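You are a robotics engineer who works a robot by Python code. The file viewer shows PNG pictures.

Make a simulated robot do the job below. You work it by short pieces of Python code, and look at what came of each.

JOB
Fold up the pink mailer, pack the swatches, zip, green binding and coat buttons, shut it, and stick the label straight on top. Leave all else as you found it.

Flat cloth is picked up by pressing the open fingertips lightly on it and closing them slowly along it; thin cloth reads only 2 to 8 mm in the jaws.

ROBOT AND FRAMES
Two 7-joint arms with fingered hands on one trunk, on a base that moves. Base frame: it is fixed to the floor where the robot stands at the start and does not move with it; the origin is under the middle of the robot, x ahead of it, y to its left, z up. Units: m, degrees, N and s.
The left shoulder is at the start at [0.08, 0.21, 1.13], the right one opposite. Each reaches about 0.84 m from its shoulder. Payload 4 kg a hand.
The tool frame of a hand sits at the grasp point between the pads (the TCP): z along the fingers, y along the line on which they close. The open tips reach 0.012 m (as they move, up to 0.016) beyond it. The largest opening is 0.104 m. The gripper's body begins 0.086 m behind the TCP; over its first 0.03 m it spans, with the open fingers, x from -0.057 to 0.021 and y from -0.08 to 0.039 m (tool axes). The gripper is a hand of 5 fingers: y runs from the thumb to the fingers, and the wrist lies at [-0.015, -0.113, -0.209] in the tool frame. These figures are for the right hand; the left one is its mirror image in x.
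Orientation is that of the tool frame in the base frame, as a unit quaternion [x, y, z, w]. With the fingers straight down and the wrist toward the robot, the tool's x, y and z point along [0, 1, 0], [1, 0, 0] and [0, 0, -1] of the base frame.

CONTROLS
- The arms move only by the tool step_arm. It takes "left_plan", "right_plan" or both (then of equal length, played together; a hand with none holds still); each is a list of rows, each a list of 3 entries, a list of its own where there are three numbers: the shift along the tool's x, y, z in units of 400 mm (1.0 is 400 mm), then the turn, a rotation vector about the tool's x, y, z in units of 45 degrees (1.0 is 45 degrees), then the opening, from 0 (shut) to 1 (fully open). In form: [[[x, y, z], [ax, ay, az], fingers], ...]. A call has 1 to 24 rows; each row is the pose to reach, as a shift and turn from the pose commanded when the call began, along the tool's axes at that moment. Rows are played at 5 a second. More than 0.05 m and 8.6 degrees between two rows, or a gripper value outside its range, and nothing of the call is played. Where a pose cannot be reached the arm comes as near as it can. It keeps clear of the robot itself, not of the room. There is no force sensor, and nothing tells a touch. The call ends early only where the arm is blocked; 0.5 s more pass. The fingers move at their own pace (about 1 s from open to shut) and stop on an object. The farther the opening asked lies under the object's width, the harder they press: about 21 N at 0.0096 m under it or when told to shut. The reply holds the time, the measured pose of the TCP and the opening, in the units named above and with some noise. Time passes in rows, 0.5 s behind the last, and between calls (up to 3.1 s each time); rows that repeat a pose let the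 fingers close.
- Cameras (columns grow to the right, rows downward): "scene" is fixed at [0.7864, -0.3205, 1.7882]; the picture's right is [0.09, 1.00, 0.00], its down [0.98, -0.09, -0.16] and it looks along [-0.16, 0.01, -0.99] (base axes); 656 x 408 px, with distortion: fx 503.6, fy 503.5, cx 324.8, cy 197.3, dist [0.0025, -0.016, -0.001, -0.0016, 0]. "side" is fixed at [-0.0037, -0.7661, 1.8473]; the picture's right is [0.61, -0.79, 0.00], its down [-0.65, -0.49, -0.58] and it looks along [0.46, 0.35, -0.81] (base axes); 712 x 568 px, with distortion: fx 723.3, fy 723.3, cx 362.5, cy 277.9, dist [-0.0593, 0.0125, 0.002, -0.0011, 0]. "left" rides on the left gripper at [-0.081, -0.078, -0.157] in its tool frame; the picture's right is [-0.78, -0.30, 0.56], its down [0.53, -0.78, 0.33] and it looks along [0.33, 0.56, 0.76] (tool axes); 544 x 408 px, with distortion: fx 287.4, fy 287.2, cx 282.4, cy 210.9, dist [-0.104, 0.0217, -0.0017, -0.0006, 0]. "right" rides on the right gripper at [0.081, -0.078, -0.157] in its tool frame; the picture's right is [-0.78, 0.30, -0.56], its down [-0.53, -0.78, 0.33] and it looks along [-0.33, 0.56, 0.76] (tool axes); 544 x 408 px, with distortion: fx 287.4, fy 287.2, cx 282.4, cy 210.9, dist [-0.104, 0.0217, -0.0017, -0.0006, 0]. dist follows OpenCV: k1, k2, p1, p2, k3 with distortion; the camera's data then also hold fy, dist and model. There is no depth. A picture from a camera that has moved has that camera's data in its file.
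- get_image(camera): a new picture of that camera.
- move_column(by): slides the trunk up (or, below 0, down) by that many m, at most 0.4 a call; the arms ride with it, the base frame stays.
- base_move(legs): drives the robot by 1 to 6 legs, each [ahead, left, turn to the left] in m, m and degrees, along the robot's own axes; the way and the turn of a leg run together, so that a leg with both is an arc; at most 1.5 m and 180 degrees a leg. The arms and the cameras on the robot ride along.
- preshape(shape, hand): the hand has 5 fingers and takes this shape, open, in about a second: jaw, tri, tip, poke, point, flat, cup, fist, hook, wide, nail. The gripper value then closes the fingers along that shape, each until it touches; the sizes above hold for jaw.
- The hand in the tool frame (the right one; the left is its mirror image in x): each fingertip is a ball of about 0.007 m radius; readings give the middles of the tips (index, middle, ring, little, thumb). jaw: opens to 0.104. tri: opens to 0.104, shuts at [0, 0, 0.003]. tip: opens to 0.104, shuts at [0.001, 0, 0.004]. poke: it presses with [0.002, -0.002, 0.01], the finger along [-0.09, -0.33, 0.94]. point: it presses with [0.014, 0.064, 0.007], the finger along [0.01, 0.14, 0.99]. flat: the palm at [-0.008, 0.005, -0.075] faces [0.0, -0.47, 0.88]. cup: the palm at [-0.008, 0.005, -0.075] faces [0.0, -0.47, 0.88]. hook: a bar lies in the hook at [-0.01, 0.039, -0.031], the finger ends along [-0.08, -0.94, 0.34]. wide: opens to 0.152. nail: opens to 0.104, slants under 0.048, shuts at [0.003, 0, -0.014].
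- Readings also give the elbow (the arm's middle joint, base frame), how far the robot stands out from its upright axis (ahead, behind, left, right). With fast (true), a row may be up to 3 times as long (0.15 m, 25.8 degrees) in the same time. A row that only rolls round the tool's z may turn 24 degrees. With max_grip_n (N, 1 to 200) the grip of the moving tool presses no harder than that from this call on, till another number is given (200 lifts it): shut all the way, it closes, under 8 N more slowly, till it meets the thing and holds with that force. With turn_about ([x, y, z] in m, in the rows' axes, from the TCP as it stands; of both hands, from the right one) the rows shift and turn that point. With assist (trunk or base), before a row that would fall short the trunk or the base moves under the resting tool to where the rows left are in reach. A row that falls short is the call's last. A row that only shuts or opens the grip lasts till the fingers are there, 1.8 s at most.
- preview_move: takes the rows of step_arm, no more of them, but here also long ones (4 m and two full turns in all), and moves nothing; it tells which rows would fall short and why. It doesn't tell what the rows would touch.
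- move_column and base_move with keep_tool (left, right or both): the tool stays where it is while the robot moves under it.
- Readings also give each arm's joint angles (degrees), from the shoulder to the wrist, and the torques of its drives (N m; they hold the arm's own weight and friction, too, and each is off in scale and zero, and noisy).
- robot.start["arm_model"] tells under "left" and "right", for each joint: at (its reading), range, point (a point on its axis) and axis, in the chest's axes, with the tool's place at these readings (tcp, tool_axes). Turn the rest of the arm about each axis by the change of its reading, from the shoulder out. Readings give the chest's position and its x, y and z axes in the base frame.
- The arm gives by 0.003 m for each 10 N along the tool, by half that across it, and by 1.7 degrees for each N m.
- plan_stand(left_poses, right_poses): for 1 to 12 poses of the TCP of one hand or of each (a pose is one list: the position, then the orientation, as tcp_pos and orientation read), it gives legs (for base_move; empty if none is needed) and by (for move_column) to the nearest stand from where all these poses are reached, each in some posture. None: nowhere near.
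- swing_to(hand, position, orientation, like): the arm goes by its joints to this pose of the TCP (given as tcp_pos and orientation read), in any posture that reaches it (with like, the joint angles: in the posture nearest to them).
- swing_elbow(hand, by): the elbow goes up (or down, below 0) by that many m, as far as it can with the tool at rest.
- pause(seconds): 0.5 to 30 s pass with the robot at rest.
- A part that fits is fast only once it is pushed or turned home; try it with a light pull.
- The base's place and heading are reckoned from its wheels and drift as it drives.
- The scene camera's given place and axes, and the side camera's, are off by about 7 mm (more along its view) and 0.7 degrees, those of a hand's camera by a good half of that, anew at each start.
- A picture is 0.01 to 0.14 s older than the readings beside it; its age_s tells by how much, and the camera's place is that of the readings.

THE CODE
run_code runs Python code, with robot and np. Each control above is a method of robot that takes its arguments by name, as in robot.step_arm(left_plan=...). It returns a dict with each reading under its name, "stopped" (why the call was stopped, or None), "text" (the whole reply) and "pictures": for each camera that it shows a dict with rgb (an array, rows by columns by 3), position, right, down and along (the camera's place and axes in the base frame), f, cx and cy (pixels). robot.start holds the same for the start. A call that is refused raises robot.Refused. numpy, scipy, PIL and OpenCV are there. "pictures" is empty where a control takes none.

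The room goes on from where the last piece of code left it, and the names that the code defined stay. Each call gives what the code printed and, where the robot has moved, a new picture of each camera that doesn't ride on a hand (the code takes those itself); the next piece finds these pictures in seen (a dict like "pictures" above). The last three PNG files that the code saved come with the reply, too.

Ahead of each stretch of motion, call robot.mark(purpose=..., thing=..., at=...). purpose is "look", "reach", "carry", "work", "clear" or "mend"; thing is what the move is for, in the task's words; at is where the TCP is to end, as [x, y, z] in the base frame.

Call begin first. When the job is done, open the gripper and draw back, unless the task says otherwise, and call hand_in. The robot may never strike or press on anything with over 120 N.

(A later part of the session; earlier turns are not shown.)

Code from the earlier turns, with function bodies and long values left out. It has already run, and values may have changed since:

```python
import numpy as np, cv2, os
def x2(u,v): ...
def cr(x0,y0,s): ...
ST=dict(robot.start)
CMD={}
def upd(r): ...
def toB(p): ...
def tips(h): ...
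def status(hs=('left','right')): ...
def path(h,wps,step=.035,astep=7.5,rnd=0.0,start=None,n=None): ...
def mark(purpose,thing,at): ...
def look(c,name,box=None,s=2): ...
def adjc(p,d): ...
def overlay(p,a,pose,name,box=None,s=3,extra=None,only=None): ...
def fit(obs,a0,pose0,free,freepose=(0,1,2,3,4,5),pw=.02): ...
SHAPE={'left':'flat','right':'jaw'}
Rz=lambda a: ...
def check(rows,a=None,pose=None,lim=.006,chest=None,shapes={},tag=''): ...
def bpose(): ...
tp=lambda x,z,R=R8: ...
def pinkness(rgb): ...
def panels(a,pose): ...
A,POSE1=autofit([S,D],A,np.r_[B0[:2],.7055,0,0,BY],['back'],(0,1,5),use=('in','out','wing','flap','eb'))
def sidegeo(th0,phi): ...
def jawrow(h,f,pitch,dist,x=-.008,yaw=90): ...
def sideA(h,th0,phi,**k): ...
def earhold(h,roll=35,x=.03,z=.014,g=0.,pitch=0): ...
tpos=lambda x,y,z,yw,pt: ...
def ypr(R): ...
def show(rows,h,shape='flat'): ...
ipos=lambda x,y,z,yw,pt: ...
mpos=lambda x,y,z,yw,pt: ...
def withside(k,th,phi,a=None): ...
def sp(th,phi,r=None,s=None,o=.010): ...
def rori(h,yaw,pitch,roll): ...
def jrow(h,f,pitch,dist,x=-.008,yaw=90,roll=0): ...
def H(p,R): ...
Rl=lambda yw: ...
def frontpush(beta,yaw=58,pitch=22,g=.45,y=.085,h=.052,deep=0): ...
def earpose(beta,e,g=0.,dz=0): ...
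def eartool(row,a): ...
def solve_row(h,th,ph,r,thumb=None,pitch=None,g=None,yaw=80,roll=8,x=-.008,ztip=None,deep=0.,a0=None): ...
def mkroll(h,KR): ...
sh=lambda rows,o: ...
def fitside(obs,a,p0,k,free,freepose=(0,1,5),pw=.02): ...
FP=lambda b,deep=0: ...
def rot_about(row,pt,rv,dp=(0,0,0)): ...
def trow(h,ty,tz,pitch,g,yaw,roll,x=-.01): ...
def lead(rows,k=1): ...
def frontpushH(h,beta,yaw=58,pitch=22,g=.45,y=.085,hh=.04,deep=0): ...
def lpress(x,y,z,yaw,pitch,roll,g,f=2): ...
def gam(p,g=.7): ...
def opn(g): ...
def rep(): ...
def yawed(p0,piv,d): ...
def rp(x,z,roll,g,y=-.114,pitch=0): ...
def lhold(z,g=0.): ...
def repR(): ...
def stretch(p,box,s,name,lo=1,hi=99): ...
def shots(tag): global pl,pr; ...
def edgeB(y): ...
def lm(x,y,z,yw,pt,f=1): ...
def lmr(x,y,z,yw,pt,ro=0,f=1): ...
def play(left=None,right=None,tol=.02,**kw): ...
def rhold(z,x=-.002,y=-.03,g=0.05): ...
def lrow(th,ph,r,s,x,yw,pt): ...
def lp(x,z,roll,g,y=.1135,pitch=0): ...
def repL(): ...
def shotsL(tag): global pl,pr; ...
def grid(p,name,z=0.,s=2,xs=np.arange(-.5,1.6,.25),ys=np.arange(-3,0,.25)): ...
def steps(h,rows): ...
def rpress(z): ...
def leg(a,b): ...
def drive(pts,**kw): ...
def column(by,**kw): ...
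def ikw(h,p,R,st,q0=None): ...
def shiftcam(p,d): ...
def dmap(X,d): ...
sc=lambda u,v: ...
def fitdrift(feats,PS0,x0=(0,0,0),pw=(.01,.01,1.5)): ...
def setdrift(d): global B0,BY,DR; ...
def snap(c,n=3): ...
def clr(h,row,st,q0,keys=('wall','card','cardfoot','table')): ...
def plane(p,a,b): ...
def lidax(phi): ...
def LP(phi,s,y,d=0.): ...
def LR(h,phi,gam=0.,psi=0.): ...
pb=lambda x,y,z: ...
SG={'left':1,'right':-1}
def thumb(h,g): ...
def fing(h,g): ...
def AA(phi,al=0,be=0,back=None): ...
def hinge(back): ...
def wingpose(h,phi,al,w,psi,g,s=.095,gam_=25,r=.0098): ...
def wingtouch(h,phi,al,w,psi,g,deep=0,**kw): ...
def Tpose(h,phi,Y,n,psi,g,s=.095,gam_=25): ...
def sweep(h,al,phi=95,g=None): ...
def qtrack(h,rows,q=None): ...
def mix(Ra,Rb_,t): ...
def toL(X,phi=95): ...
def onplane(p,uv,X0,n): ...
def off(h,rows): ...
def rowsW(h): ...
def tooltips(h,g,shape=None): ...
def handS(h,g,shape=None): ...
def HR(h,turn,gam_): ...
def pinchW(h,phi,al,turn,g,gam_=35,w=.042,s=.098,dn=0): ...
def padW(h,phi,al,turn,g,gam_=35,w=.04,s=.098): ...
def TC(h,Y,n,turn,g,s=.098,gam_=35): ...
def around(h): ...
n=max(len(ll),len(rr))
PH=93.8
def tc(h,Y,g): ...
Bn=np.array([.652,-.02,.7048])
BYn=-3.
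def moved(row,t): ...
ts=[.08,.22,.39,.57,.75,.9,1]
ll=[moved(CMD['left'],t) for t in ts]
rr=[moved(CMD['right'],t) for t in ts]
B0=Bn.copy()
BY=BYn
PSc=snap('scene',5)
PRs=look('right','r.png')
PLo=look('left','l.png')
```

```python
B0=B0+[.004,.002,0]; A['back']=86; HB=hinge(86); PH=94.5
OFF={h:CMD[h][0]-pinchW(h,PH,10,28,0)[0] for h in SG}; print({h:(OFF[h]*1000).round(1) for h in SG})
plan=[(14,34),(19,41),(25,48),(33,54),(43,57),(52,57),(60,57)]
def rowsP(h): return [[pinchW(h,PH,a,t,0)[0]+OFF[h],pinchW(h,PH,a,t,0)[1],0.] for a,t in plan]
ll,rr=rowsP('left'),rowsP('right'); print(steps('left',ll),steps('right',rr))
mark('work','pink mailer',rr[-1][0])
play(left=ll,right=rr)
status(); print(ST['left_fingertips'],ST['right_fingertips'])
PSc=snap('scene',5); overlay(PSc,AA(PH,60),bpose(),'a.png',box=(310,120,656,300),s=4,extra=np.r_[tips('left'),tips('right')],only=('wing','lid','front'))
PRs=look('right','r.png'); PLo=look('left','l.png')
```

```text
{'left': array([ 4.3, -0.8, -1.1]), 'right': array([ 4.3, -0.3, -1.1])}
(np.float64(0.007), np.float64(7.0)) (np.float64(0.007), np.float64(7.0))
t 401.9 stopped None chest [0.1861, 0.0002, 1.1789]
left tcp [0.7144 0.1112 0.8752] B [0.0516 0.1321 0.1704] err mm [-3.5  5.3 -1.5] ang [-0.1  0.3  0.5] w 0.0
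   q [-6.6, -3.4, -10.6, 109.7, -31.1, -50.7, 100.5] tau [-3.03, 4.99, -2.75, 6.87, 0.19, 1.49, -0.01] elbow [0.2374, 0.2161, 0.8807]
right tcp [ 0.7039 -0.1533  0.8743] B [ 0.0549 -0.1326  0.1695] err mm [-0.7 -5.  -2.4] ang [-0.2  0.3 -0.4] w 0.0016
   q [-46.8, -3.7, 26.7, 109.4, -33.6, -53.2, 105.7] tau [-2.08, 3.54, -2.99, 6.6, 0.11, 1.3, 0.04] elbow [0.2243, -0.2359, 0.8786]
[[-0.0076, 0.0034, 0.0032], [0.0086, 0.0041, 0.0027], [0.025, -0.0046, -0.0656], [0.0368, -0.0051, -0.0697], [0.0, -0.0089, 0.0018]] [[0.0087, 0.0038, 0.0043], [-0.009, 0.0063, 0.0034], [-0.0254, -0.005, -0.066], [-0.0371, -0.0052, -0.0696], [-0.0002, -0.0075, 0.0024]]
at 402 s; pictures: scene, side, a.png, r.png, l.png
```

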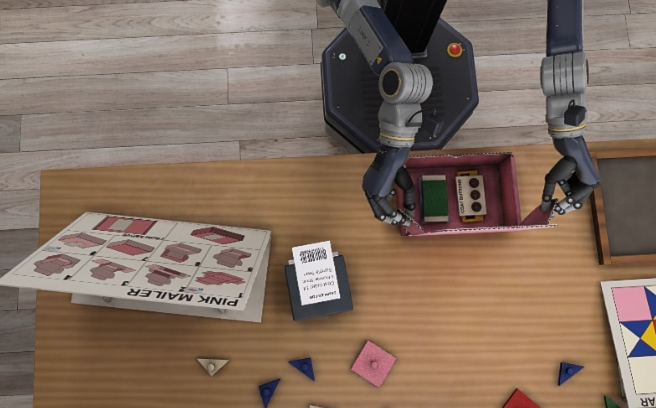

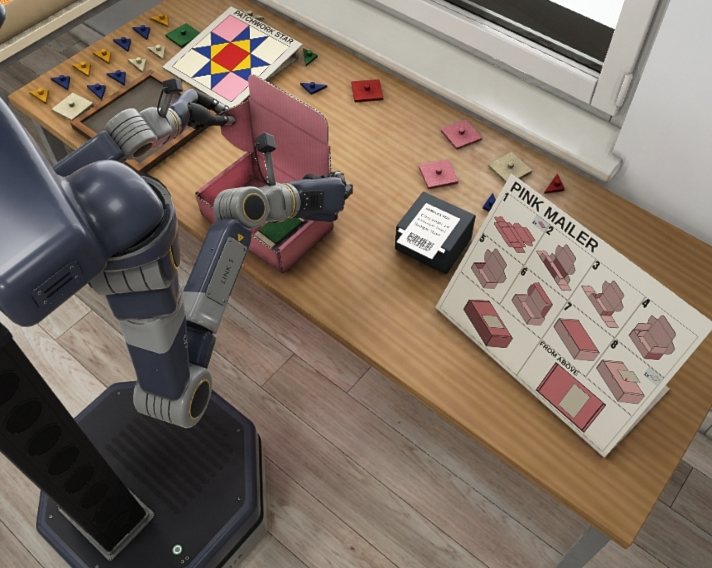

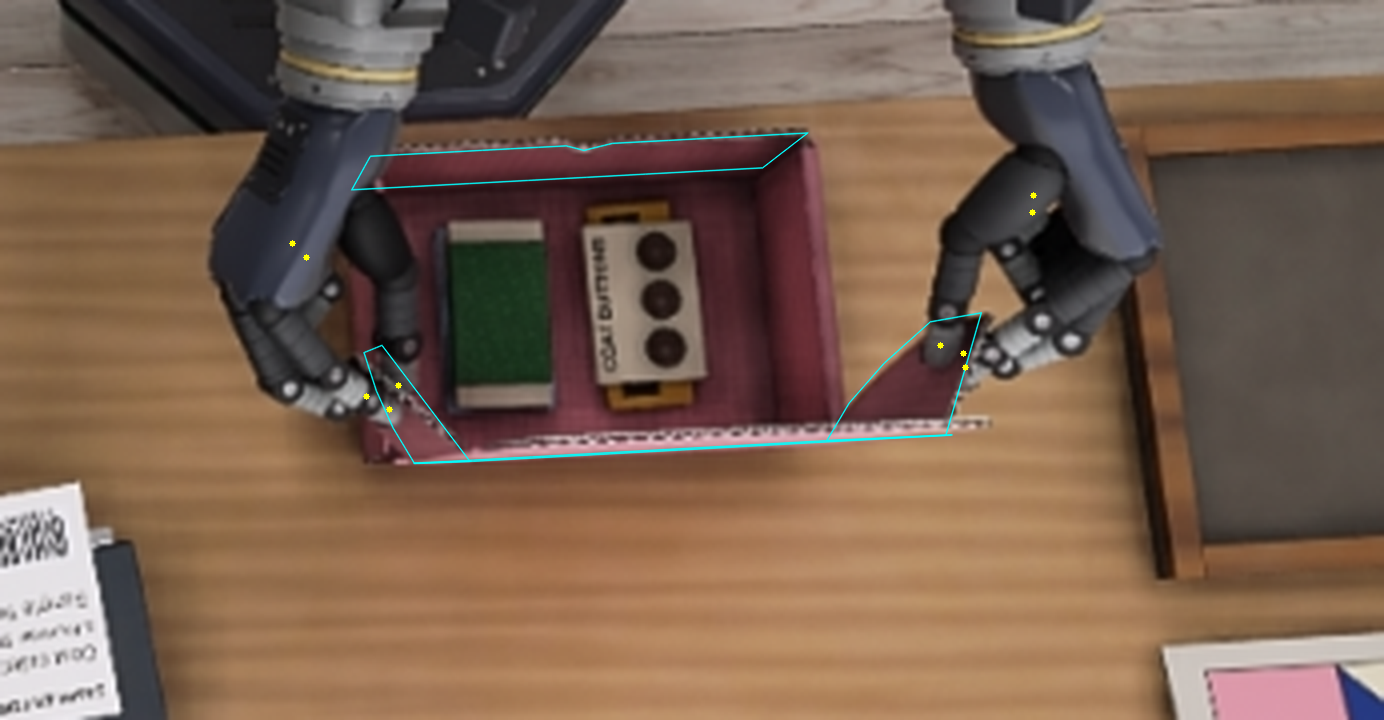

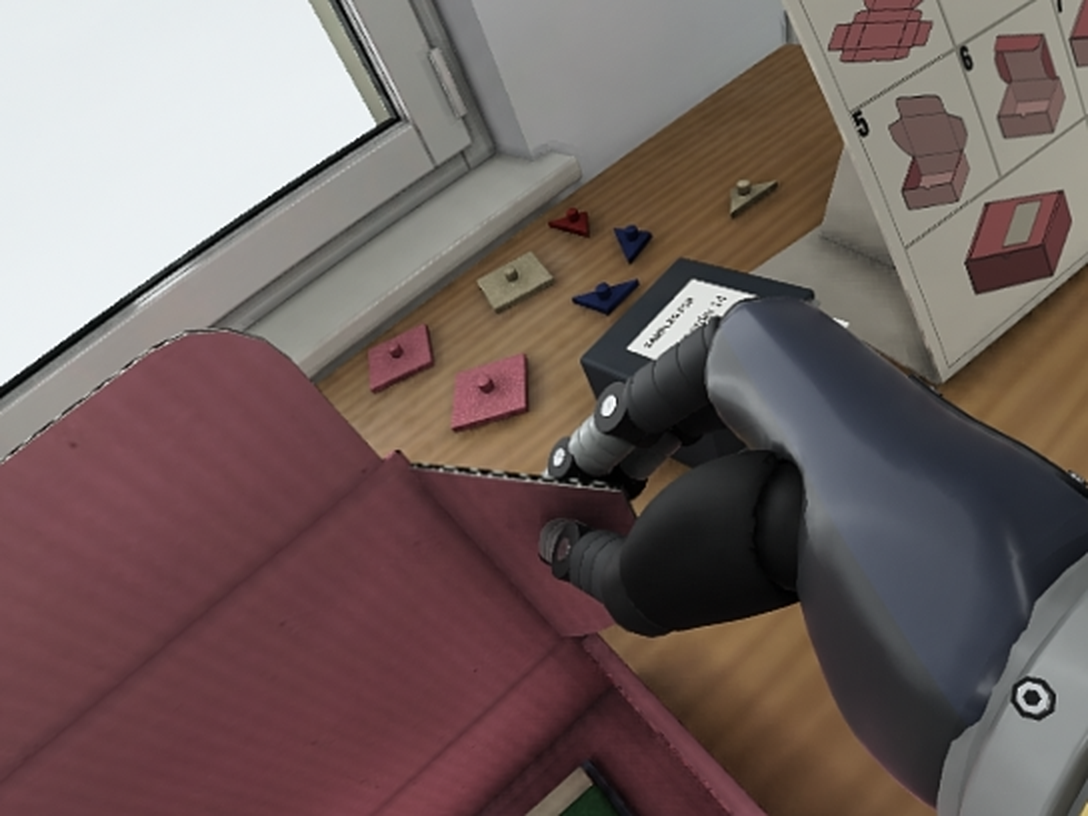

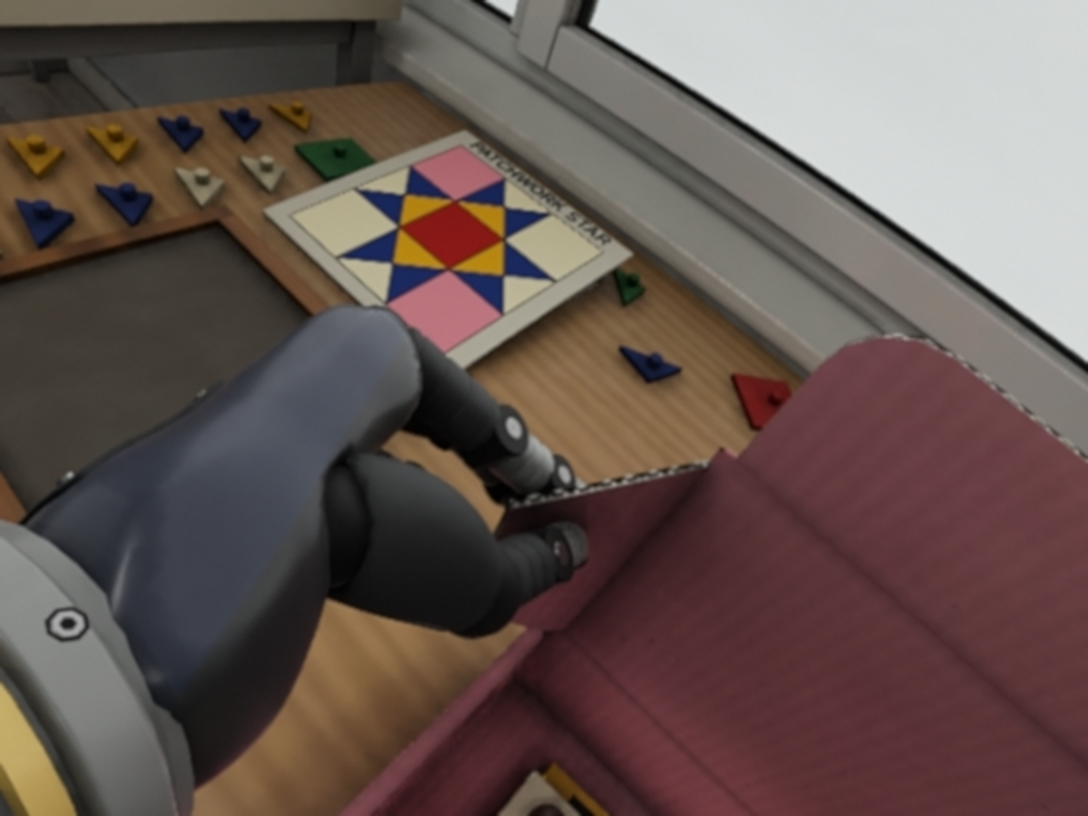

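```python
c4=cr(310,120,4)
obs=[(PRs,x2(620,490),('wingR',.261,-.166)),(PRs,x2(412,468),('wingR',.284,-.104)),(PRs,x2(398,455),('lid',.29,-.104)),(PRs,x2(562,635),('lid',.147,-.104)),
(PSc,c4(808,131),('front',-.145,.1133)),(PSc,c4(585,149),('front',-.134,0)),(PSc,c4(982,318),('wingL',.261,.166)),(PSc,c4(950,428),('lid',.29,.104)),(PSc,c4(825,438),('lid',.147,.104)),(PSc,c4(470,457),('lid',.29,-.104)),(PSc,c4(368,460),('outR',.0755,-.117)),(PSc,c4(382,362),('wingR',.261,-.166))]
a1,pose1=fit(obs,AA(PH,55,back=86),bpose(),['back','lid','wingL','wingR'],freepose=(0,1,5),pw=.05)
T_,P=panels(a1,pose1)
for h in SG:
    k='wing'+h[0].upper(); X=(tips(h)-T_[k][:3,3])@T_[k][:3,:3]; print(h,(X-[.147,SG[h]*.104,0])[[0,1,4]].round(4))
```

```text
{'back': np.float64(85.4), 'lid': np.float64(1.6), 'wingL': np.float64(56.9), 'wingR': np.float64(45.5)} [ 0.6544 -0.018   0.7048  0.      0.     -3.8633] res [0.  2.3 0.5 0.2 0.4 0.5 1.5 0.6 0.9 2.7 1.2 7.5]
left [[ 0.1027  0.0389 -0.0083]
 [ 0.0893  0.0481 -0.0091]
 [ 0.0967  0.0439  0.004 ]]
right [[ 0.1025 -0.032  -0.0051]
 [ 0.0882 -0.0427 -0.006 ]
 [ 0.0957 -0.0362  0.007 ]]
at 402 s; pictures: none, as the robot has not moved
```

```python
B0=np.array([.6544,-.018,.7048]); BY=-3.6; A['back']=85.4; HB=hinge(85.4); PH=93.
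def idxW(h,phi,al,turn,g,gam_=35,w=.034,s=.1026,inw=0.):
    a=np.radians(al); r=.0083; R=HR(h,turn,gam_)
    return [LP(phi,s,SG[h]*(.104+w*np.cos(a)+r*np.sin(a)-inw),-w*np.sin(a)+r*np.cos(a))-R@tooltips(h,g)[0],R,g]
for h in SG: print(h,(toB(CMD[h][0])-toB(idxW(h,PH,52,57,0,w=.0355)[0])).round(4))
plan=[(62,.0,.035,.006),(72,.08,.034,.007),(82,.16,.033,.009),(92,.22,.032,.011),(100,.22,.032,.012)]
ll,rr=[[idxW(h,PH,a,57,g,w=w+.002*SG[h],inw=i) for a,g,w,i in plan] for h in('left','right')]
print(steps('left',ll),steps('right',rr),[toB(r[0]).round(3) for r in rr]); check({'left':ll[-1],'right':rr[-1]},AA(PH,100),bpose(),lim=.005)
```

```text
left [ 0.0023 -0.0035  0.0026]
right [0.0049 0.0042 0.0026]
(np.float64(0.012), np.float64(0.6)) (np.float64(0.011), np.float64(0.6)) [array([ 0.051, -0.12 ,  0.169]), array([ 0.046, -0.11 ,  0.17 ]), array([ 0.042, -0.099,  0.17 ]), array([ 0.04 , -0.089,  0.17 ]), array([ 0.039, -0.084,  0.17 ])]
 l/wingL:middleTip-7,indexTip-4,index-2 | r/wingR:middleTip-7,indexTip-4,index-2 | hands wrist-wrist 70
at 402 s; pictures: none, as the robot has not moved
```

```python
O2=Rz(BY)@[.003,0,.002]
plan=[(62,.0,.035,.005),(72,.08,.034,.006),(82,.16,.033,.008),(92,.22,.032,.010),(98,.22,.032,.011)]
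ll,rr=[[[r[0]+O2,r[1],r[2]] for r in [idxW(h,PH,a,57,g,w=w+.002*SG[h],inw=i) for a,g,w,i in plan]] for h in('left','right')]
mark('work','pink mailer',rr[-1][0])
play(left=ll,right=rr)
status(); print(ST['left_fingertips'],ST['right_fingertips'])
PSc=snap('scene',5); overlay(PSc,AA(PH,100),bpose(),'a.png',box=(350,130,600,270),s=6,extra=np.r_[tips('left'),tips('right')],only=('wing','front'))
PRs=look('right','r.png'); PLo=look('left','l.png')
```

```text
t 403.5 stopped None chest [0.186, 0.0002, 1.1789]
left tcp [0.6973 0.067  0.8755] B [0.0375 0.0875 0.1707] err mm [-0.7  2.1 -1.1] ang [-0.2  0.3  0.3] w 0.0308
   q [-11.1, -3.4, -16.4, 109.9, -39.7, -56.2, 109.8] tau [-1.13, 5.16, -1.15, 6.71, -0.19, 1.33, -0.07] elbow [0.2379, 0.2222, 0.8799]
right tcp [ 0.6889 -0.1085  0.8738] B [ 0.0401 -0.0882  0.169 ] err mm [-2.3 -1.9 -2.6] ang [-0.2  0.1 -0.4] w 0.0273
   q [-51.1, -2.6, 20.3, 108.6, -43.2, -60.0, 115.5] tau [-0.98, 3.58, -1.41, 6.03, -0.15, 1.02, -0.11] elbow [0.229, -0.2354, 0.879]
[[-0.0079, 0.0247, 0.0026], [0.0083, 0.0182, 0.0037], [0.0251, -0.0068, -0.0593], [0.0373, -0.008, -0.0651], [0.0001, -0.023, 0.0034]] [[0.0089, 0.0229, 0.0032], [-0.0092, 0.018, 0.0042], [-0.0246, -0.0056, -0.0578], [-0.0361, -0.007, -0.066], [-0.0012, -0.0213, 0.0029]]
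at 405 s; pictures: scene, side, a.png, r.png, l.png
```

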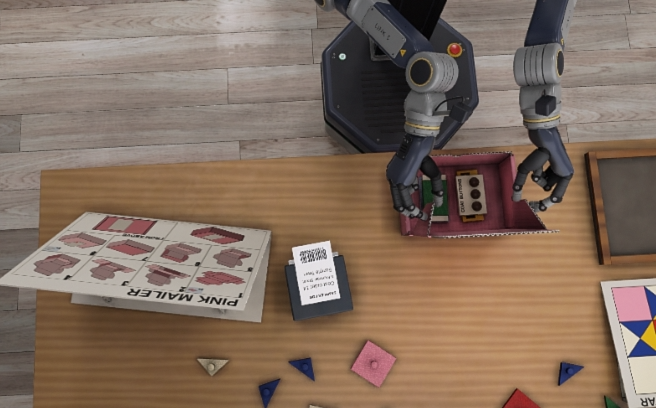

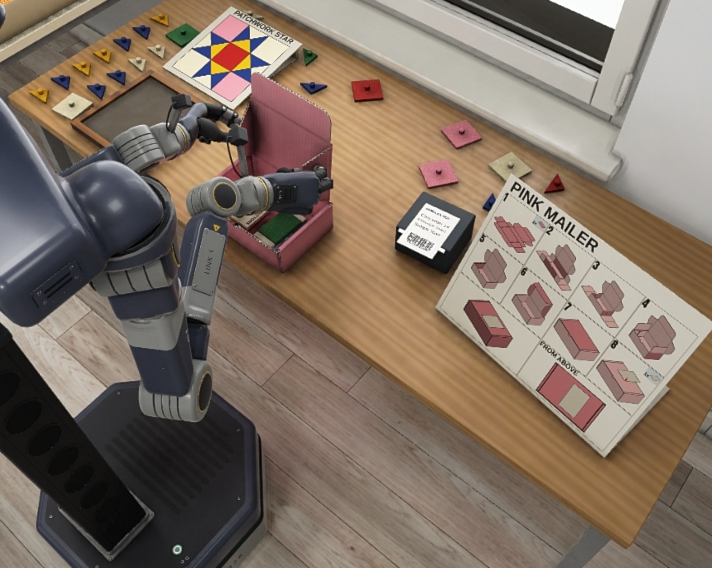

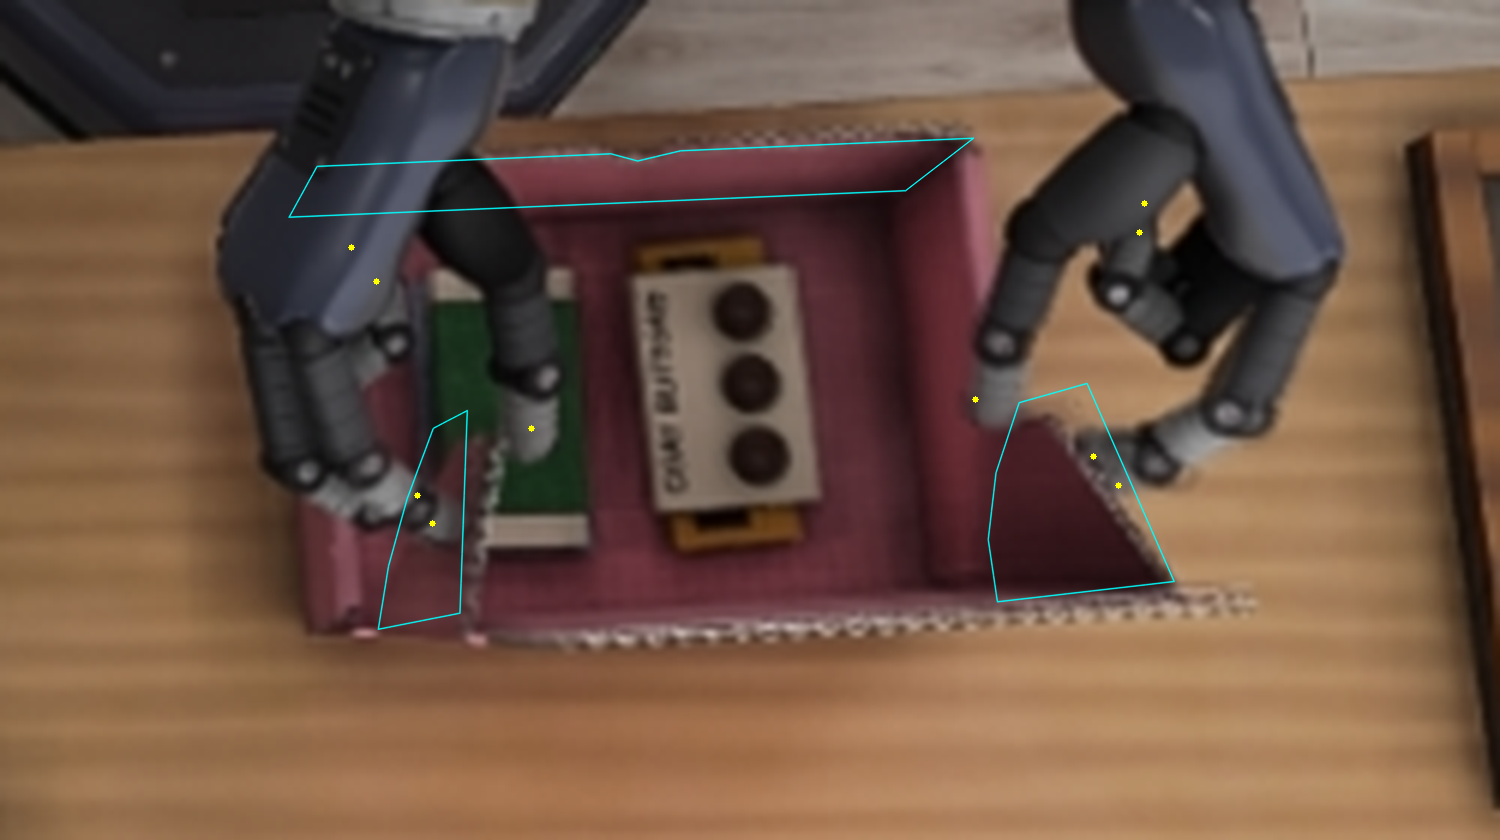

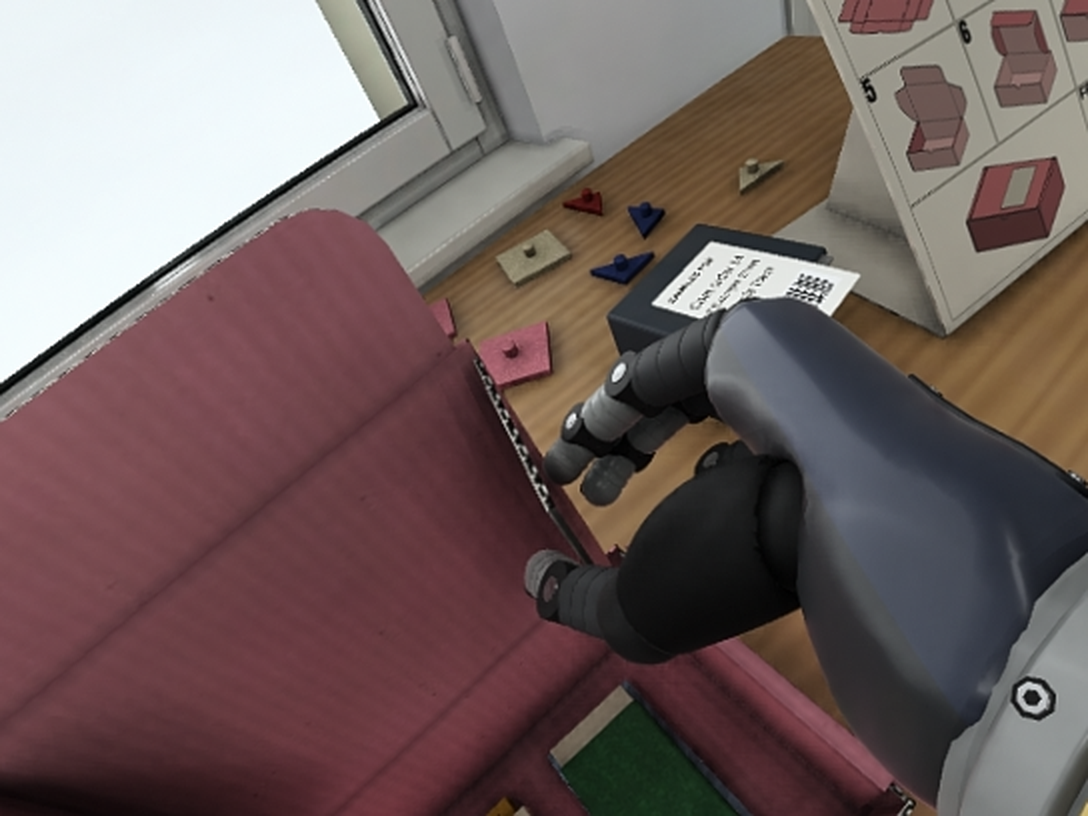

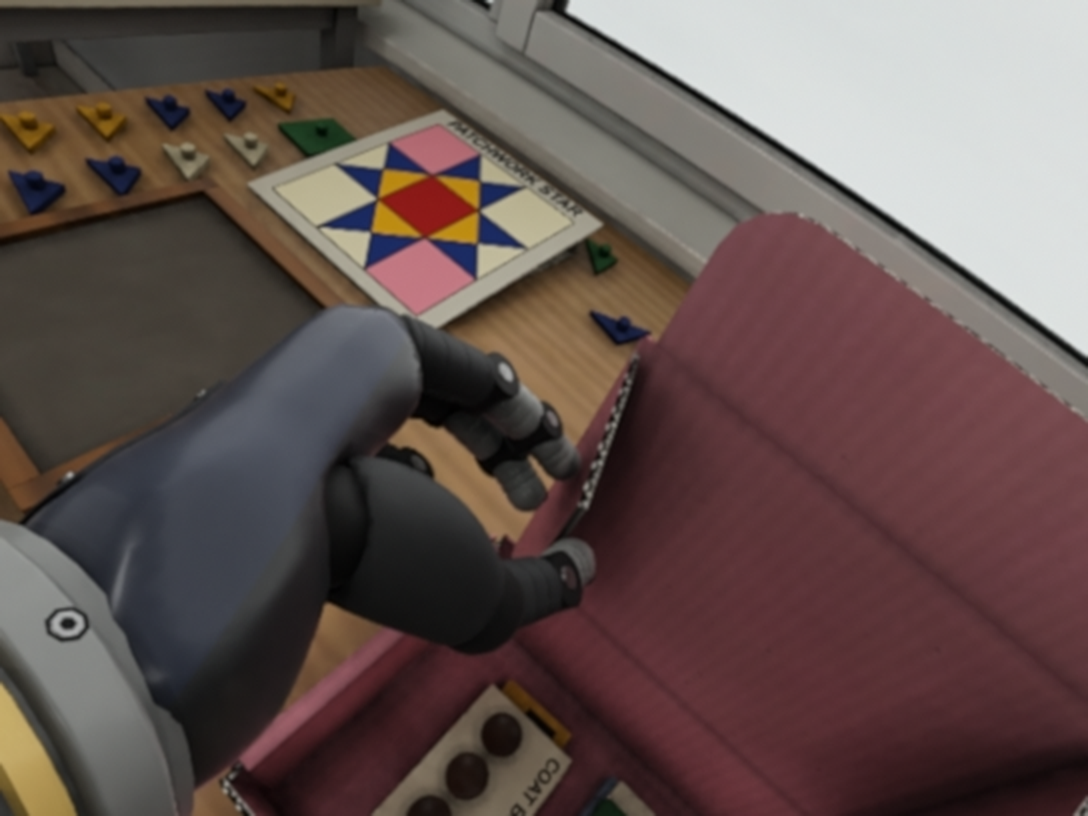

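```python
c6=cr(350,130,6)
obs=[(PRs,x2(545,508),('wingR',.261,-.166)),(PRs,x2(474,362),('wingR',.284,-.104)),(PRs,x2(462,345),('lid',.29,-.104)),
(PSc,c6(965,125),('front',-.145,.1133)),(PSc,c6(1052,418),('wingL',.261,.166)),(PSc,c6(1175,597),('lid',.29,.104)),(PSc,c6(478,637),('lid',.29,-.104)),(PSc,c6(305,630),('outR',.0755,-.117)),(PSc,c6(500,442),('wingR',.261,-.166)),(PSc,c6(895,200),('base',-.076,.108))]
a1,pose1=fit(obs,AA(PH,105,back=85.4),bpose(),['back','lid','wingL','wingR'],freepose=(0,1,5),pw=.05)
T_,P=panels(a1,pose1)
for h in SG:
    k='wing'+h[0].upper(); X=(tips(h)-T_[k][:3,3])@T_[k][:3,:3]; print(h,(X-[.147,SG[h]*.104,0])[[0,1,4]].round(4))
overlay(PSc,a1,pose1,'a.png',box=(350,130,600,270),s=6,only=('wing','front','lid','flap')); overlay(PRs,a1,pose1,'r.png',s=2)
```

```text
{'back': np.float64(90.5), 'lid': np.float64(-9.4), 'wingL': np.float64(114.0), 'wingR': np.float64(108.1)} [ 0.6533 -0.0176  0.7048  0.      0.     -3.0584] res [0.2 1.9 0.6 1.1 1.2 2.1 1.5 0.7 1.6 2.5]
left [[ 0.1006  0.0301 -0.0133]
 [ 0.0853  0.0381 -0.0159]
 [ 0.0894  0.0711  0.0098]]
right [[ 0.0997 -0.0305 -0.0101]
 [ 0.0829 -0.038  -0.0136]
 [ 0.0872 -0.0668  0.0141]]
at 405 s; pictures: a.png, r.png
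```

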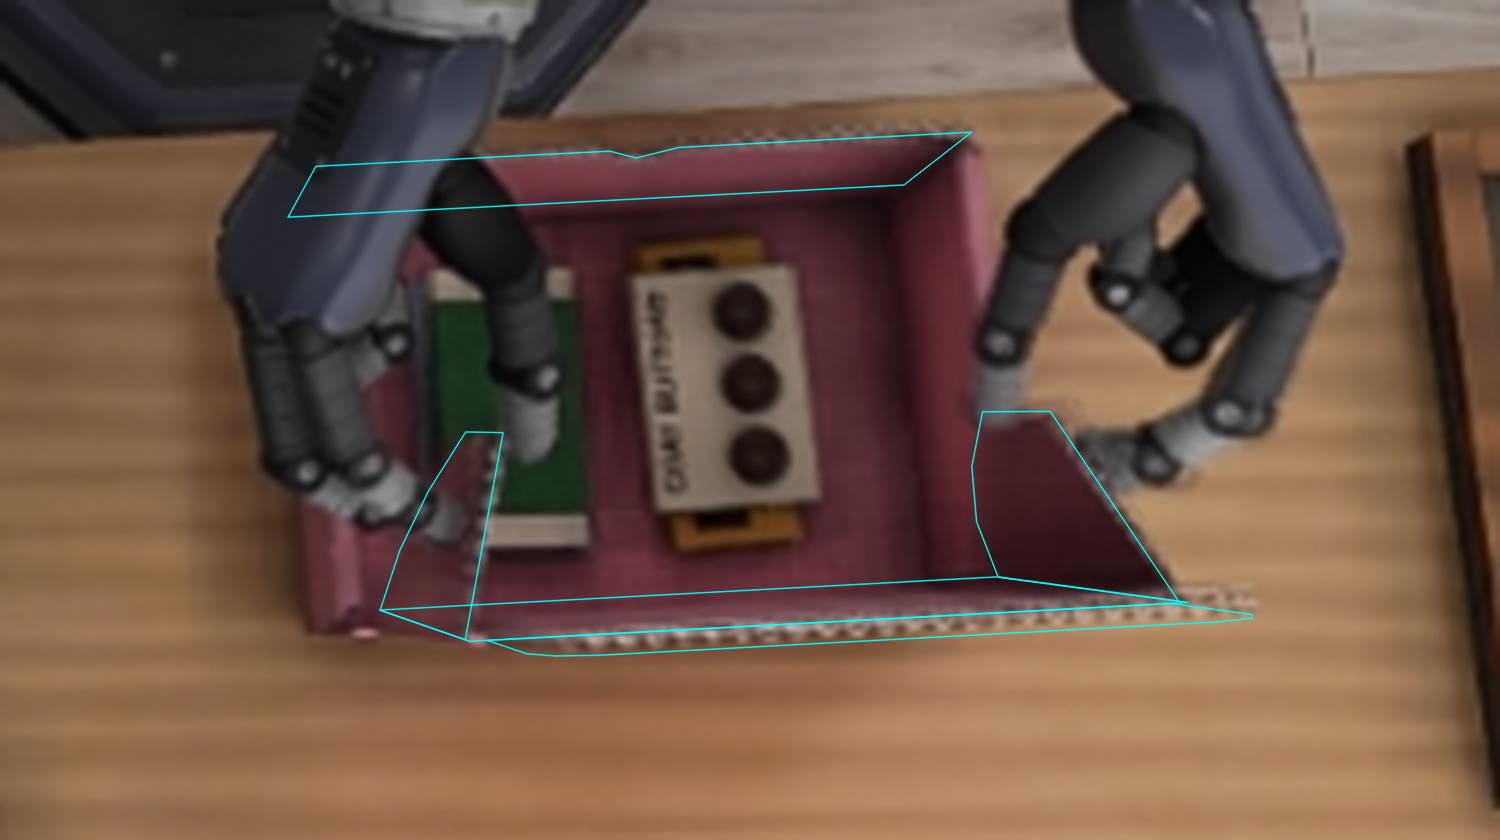

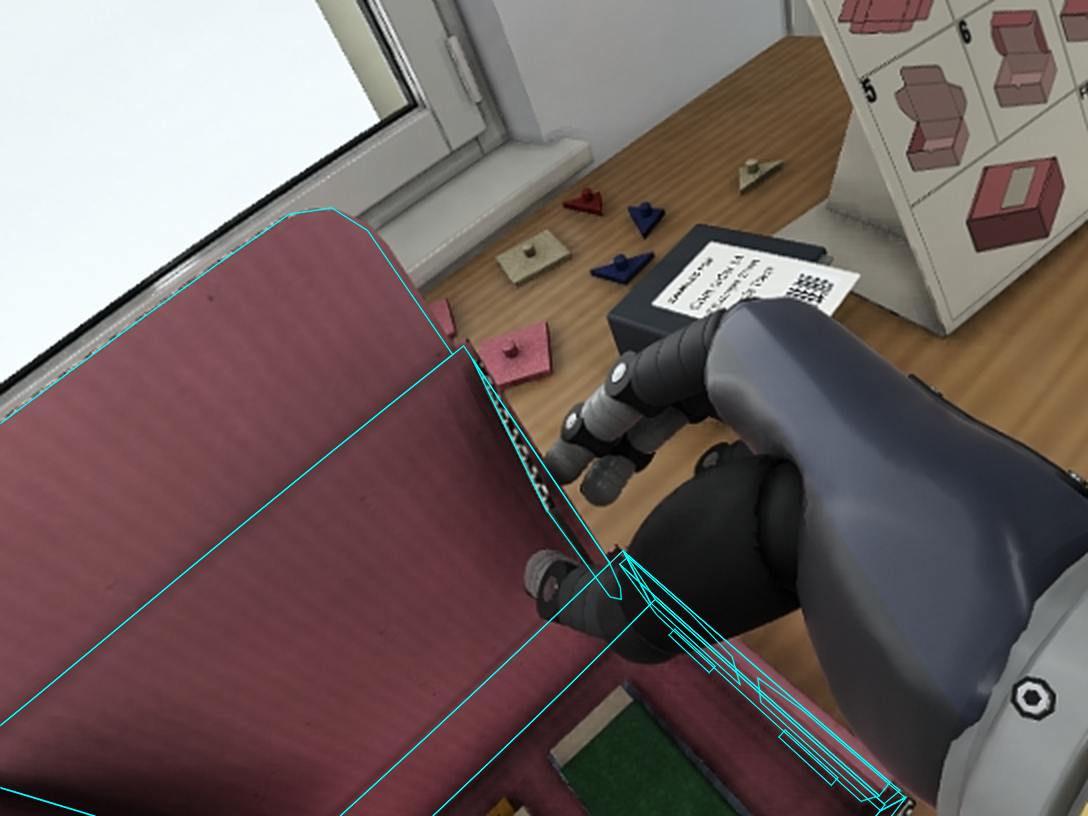

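```python
B0=np.array([.6535,-.0178,.7048]); BY=-3.2; HB=hinge(85.4); PH=96.5
IL={h:toL(CMD[h][0]+CMD[h][1]@tooltips(h,.22)[0],PH) for h in SG}; R0={h:CMD[h][1].copy() for h in SG}; print(IL)
def lower(h,phi,g=.22,dY=0):
    global HB
    HB=hinge(np.interp(phi,[60,90],[89,85.4]))
    R=Rz(BY+3.6)@Rz(-BY-3.6)@HR(h,57,np.interp(phi,[35,PH],[29,35])); s,Y,n=IL[h]
    return [LP(phi,s,Y+SG[h]*dY,n)-R@tooltips(h,g)[0],R,g]
ph=[92,85,77,69,62]
ll,rr=[[lower(h,f) for f in ph] for h in('left','right')]
print(steps('left',ll),steps('right',rr))
for f in(62,45,35,30): check({h:lower(h,f) for h in SG},AA(f,110,back=89),bpose(),lim=.012,tag=f)
mark('work','pink mailer',rr[-1][0])
play(left=ll,right=rr)
status(); print(ST['left_fingertips'],ST['right_fingertips'])
PSc=snap('scene',5); overlay(PSc,AA(62,110,back=89),bpose(),'a.png',box=(350,130,600,270),s=6,only=('lid','flap','front'))
PRs=snap('right'); overlay(PRs,AA(62,110,back=89),bpose(),'r.png',s=2,only=('wing','lid','flap')); PLo=look('left','l.png')
```

```text
{'left': array([ 0.1028,  0.0959, -0.0367]), 'right': array([ 0.1029, -0.0976, -0.0341])}
(np.float64(0.016), np.float64(0.8)) (np.float64(0.016), np.float64(0.8))
62 l/wingL:indexTip-5,middleTip+4,index+5,thumbTip+8 | r/wingR:indexTip-5,middleTip+5,thumbTip+6,index+6 | hands wrist-wrist 80
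45 l/wingL:indexTip-5,middleTip+4,index+5,thumbTip+8 | r/wingR:indexTip-5,middleTip+5,index+6,thumbTip+6 | hands wrist-wrist 83
35 l/wingL:indexTip-5,middleTip+5,index+5,thumbTip+8 | l/outL:middle+11,little+11 | l/ribL:middleTip+8,middle+9 | l/inL:middleTip+8,middle+11 | r/wingR:indexTip-5,middleTip+5,index+5,thumbTip+7 | r/ribR:middleTip+7,middle+12 | r/inR:middleTip+8 | hands wrist-wrist 84
30 l/front:ring+7,little+11 | l/efL:middle+5,middleTip+8,ring+8,little+11 | l/wingL:indexTip-5,index+5,middleTip+5,thumbTip+9 | l/outL:middle+1,ring+4,little+9,middleTip+10 | l/ribL:middle-0,middleTip+2,ring+5 | l/inL:middleTip+1,middle+2,ring+11 | r/front:ring+10 | r/efR:middle+8,middleTip+8,ring+11 | r/wingR:indexTip-5,index+5,middleTip+5,thumbTip+8 | r/outR:middle+3,middleTip+6,ring+9 | r/ribR:middleTip-1,middle+3,ring+9 | r/inR:middleTip-1,middle+7 | hands wrist-wrist 84
t 406.8 stopped None chest [0.1846, -0.0008, 1.1798]
left tcp [0.6367 0.0692 0.8429] B [-0.0216  0.0859  0.1381] err mm [-1.7  1.2 -0.7] ang [-0.   0.4  0.1] w 0.0235
   q [-12.3, -18.5, -17.9, 111.6, -54.5, -45.9, 125.7] tau [-0.03, 2.27, -0.22, 6.56, -0.63, 0.68, -0.04] elbow [0.1617, 0.2423, 0.9012]
right tcp [ 0.6309 -0.1063  0.8428] B [-0.0176 -0.0896  0.138 ] err mm [-0.2 -3.2 -2.1] ang [-0.1  0.3  0. ] w 0.0247
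   q [-59.2, -17.0, 15.9, 110.8, -53.1, -59.9, 138.0] tau [-0.06, 1.25, 1.27, 6.11, -0.68, 0.29, -0.06] elbow [0.1905, -0.2997, 0.899]
[[-0.0099, 0.0179, 0.0041], [0.0081, 0.0175, 0.0031], [0.0253, -0.0072, -0.0556], [0.0364, -0.0093, -0.0623], [0.0001, -0.0194, 0.0023]] [[0.0093, 0.0184, 0.0036], [-0.0093, 0.0191, 0.0044], [-0.0251, -0.0071, -0.0551], [-0.0371, -0.0079, -0.0614], [-0.0001, -0.0196, 0.0024]]
at 407 s; pictures: scene, side, a.png, r.png, l.png
```

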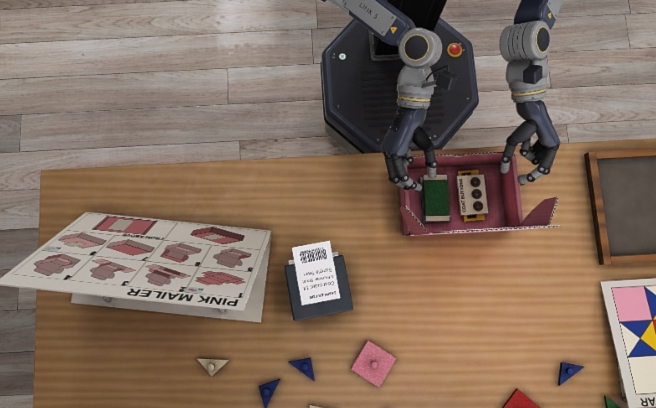

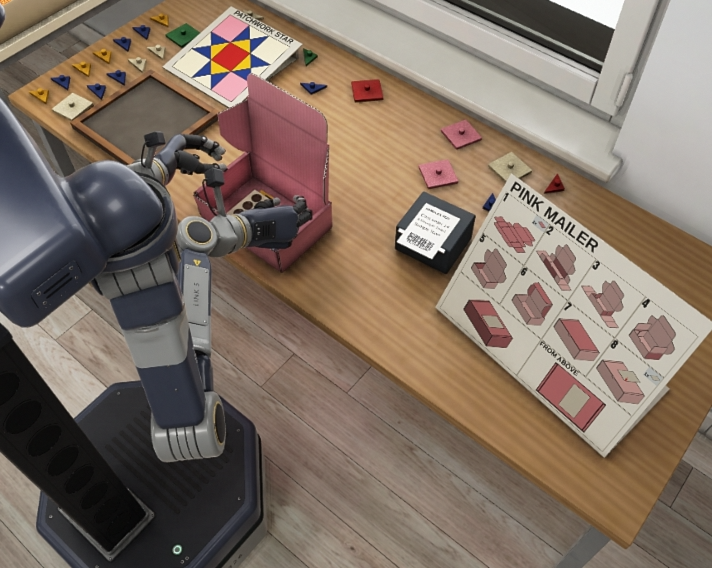

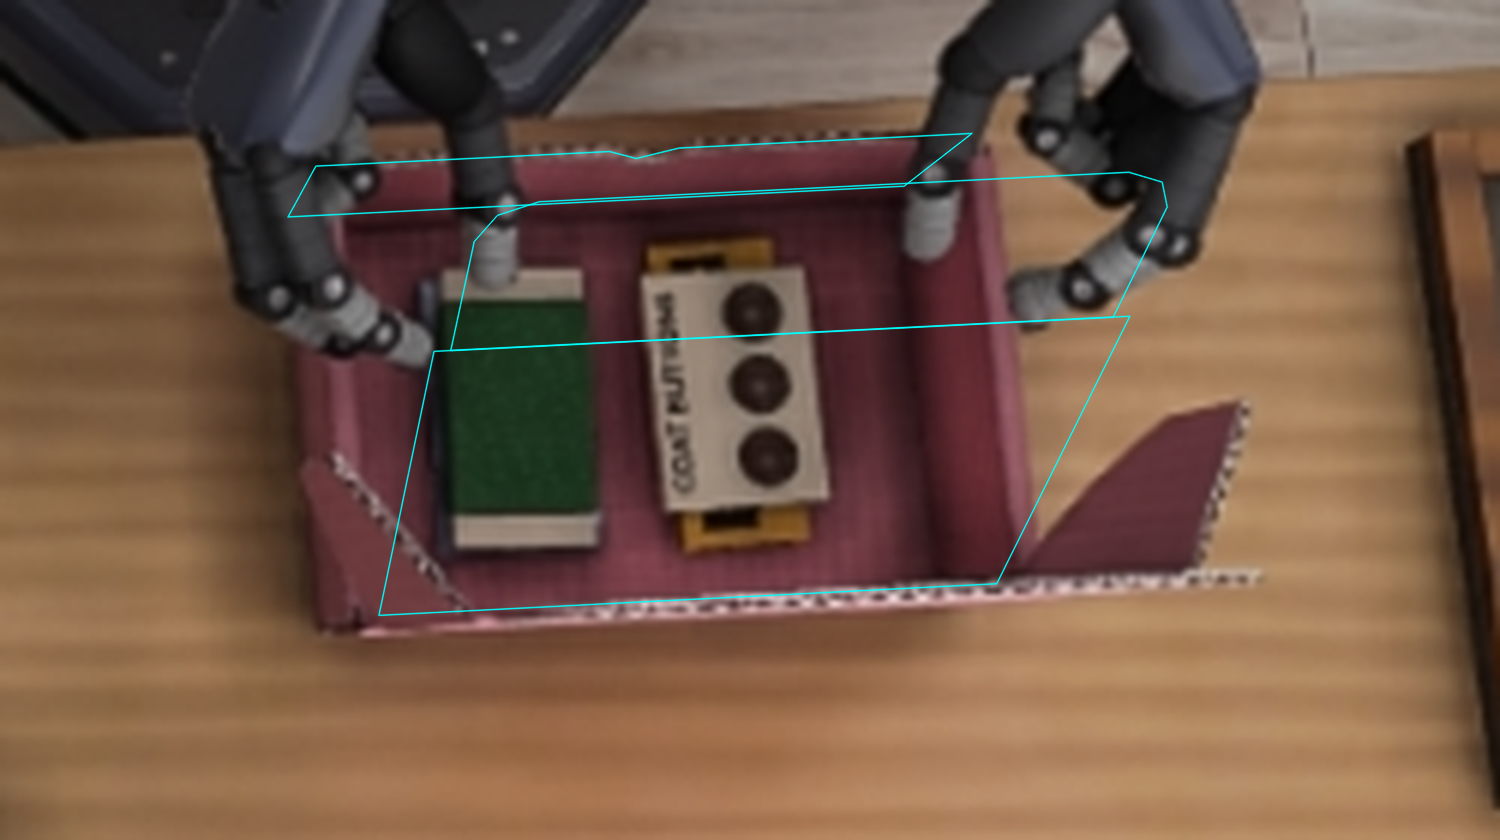

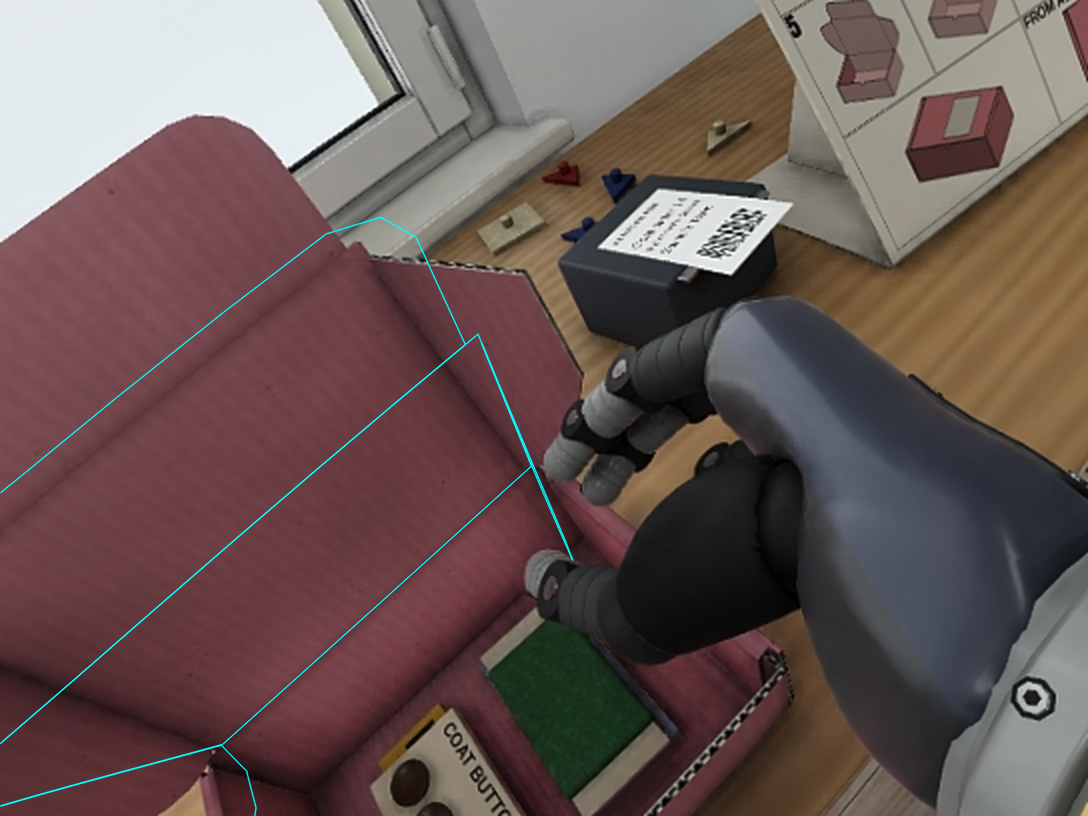

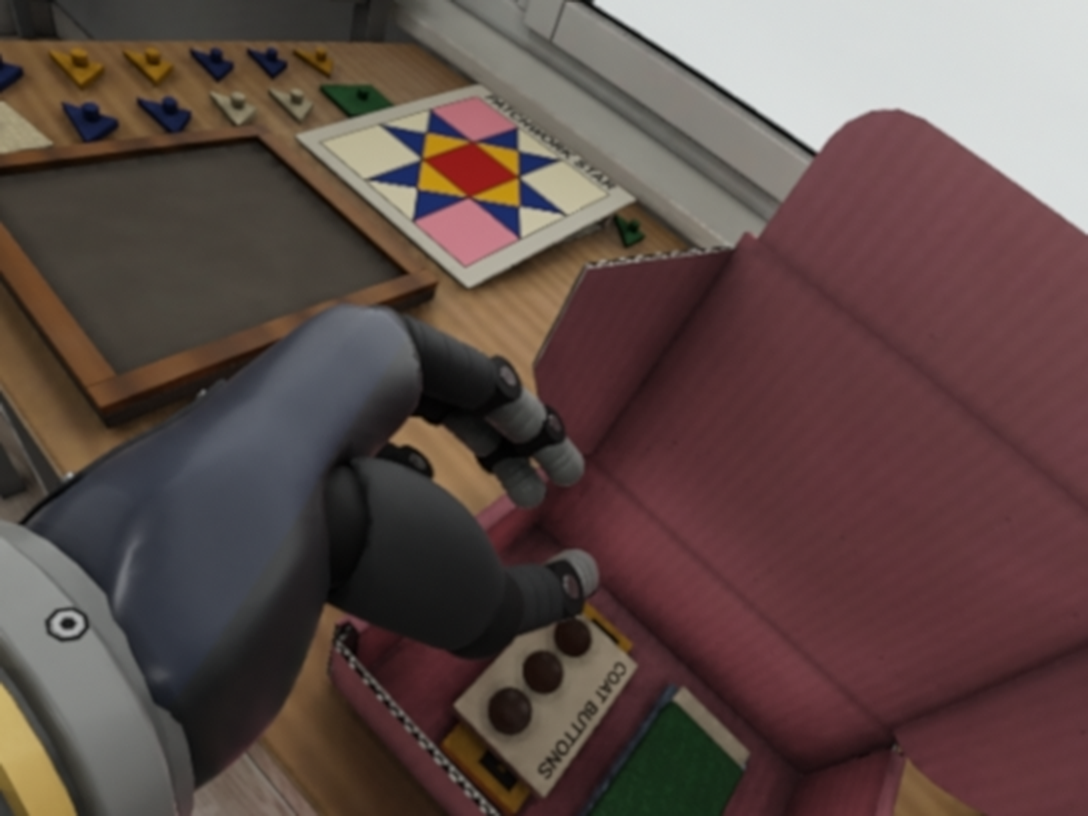

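```python
obs=[(PRs,x2(526,273),('wingR',.261,-.166)),(PRs,x2(582,374),('wingR',.208,-.166)),(PRs,x2(370,258),('wingR',.284,-.104)),(PRs,x2(356,243),('lid',.29,-.104)),(PRs,x2(212,752),('lid',.147,.104)),(PRs,x2(783,660),('front',-.145,-.1133)),
(PSc,c6(1243,403),('wingL',.261,.166)),(PSc,c6(1168,418),('wingL',.208,.166)),(PSc,c6(1197,575),('lid',.29,.104)),(PSc,c6(475,615),('lid',.29,-.104)),(PSc,c6(318,630),('outR',.0755,-.117)),(PSc,c6(335,455),('wingR',.261,-.166)),(PSc,c6(905,200),('base',-.076,.108)),(PSc,c6(642,152),('front',-.134,0))]
a1,pose1=fit(obs,AA(92,57,back=86),bpose(),['back','lid','wingL','wingR'],freepose=(0,1,5),pw=.05)
overlay(PSc,a1,pose1,'a.png',box=(350,130,600,270),s=6,only=('wing','front','lid','flap')); overlay(PRs,a1,pose1,'r.png',s=2); overlay(PLo,a1,pose1,'l.png',s=2)
```

```text
{'back': np.float64(85.9), 'lid': np.float64(0.5), 'wingL': np.float64(57.0), 'wingR': np.float64(55.2)} [ 0.6527 -0.0152  0.7048  0.      0.     -2.9677] res [0.8 0.6 2.4 0.3 3.9 1.1 1.1 0.8 0.5 0.5 0.4 1.6 2.9 0.5]
at 407 s; pictures: a.png, r.png, l.png
```

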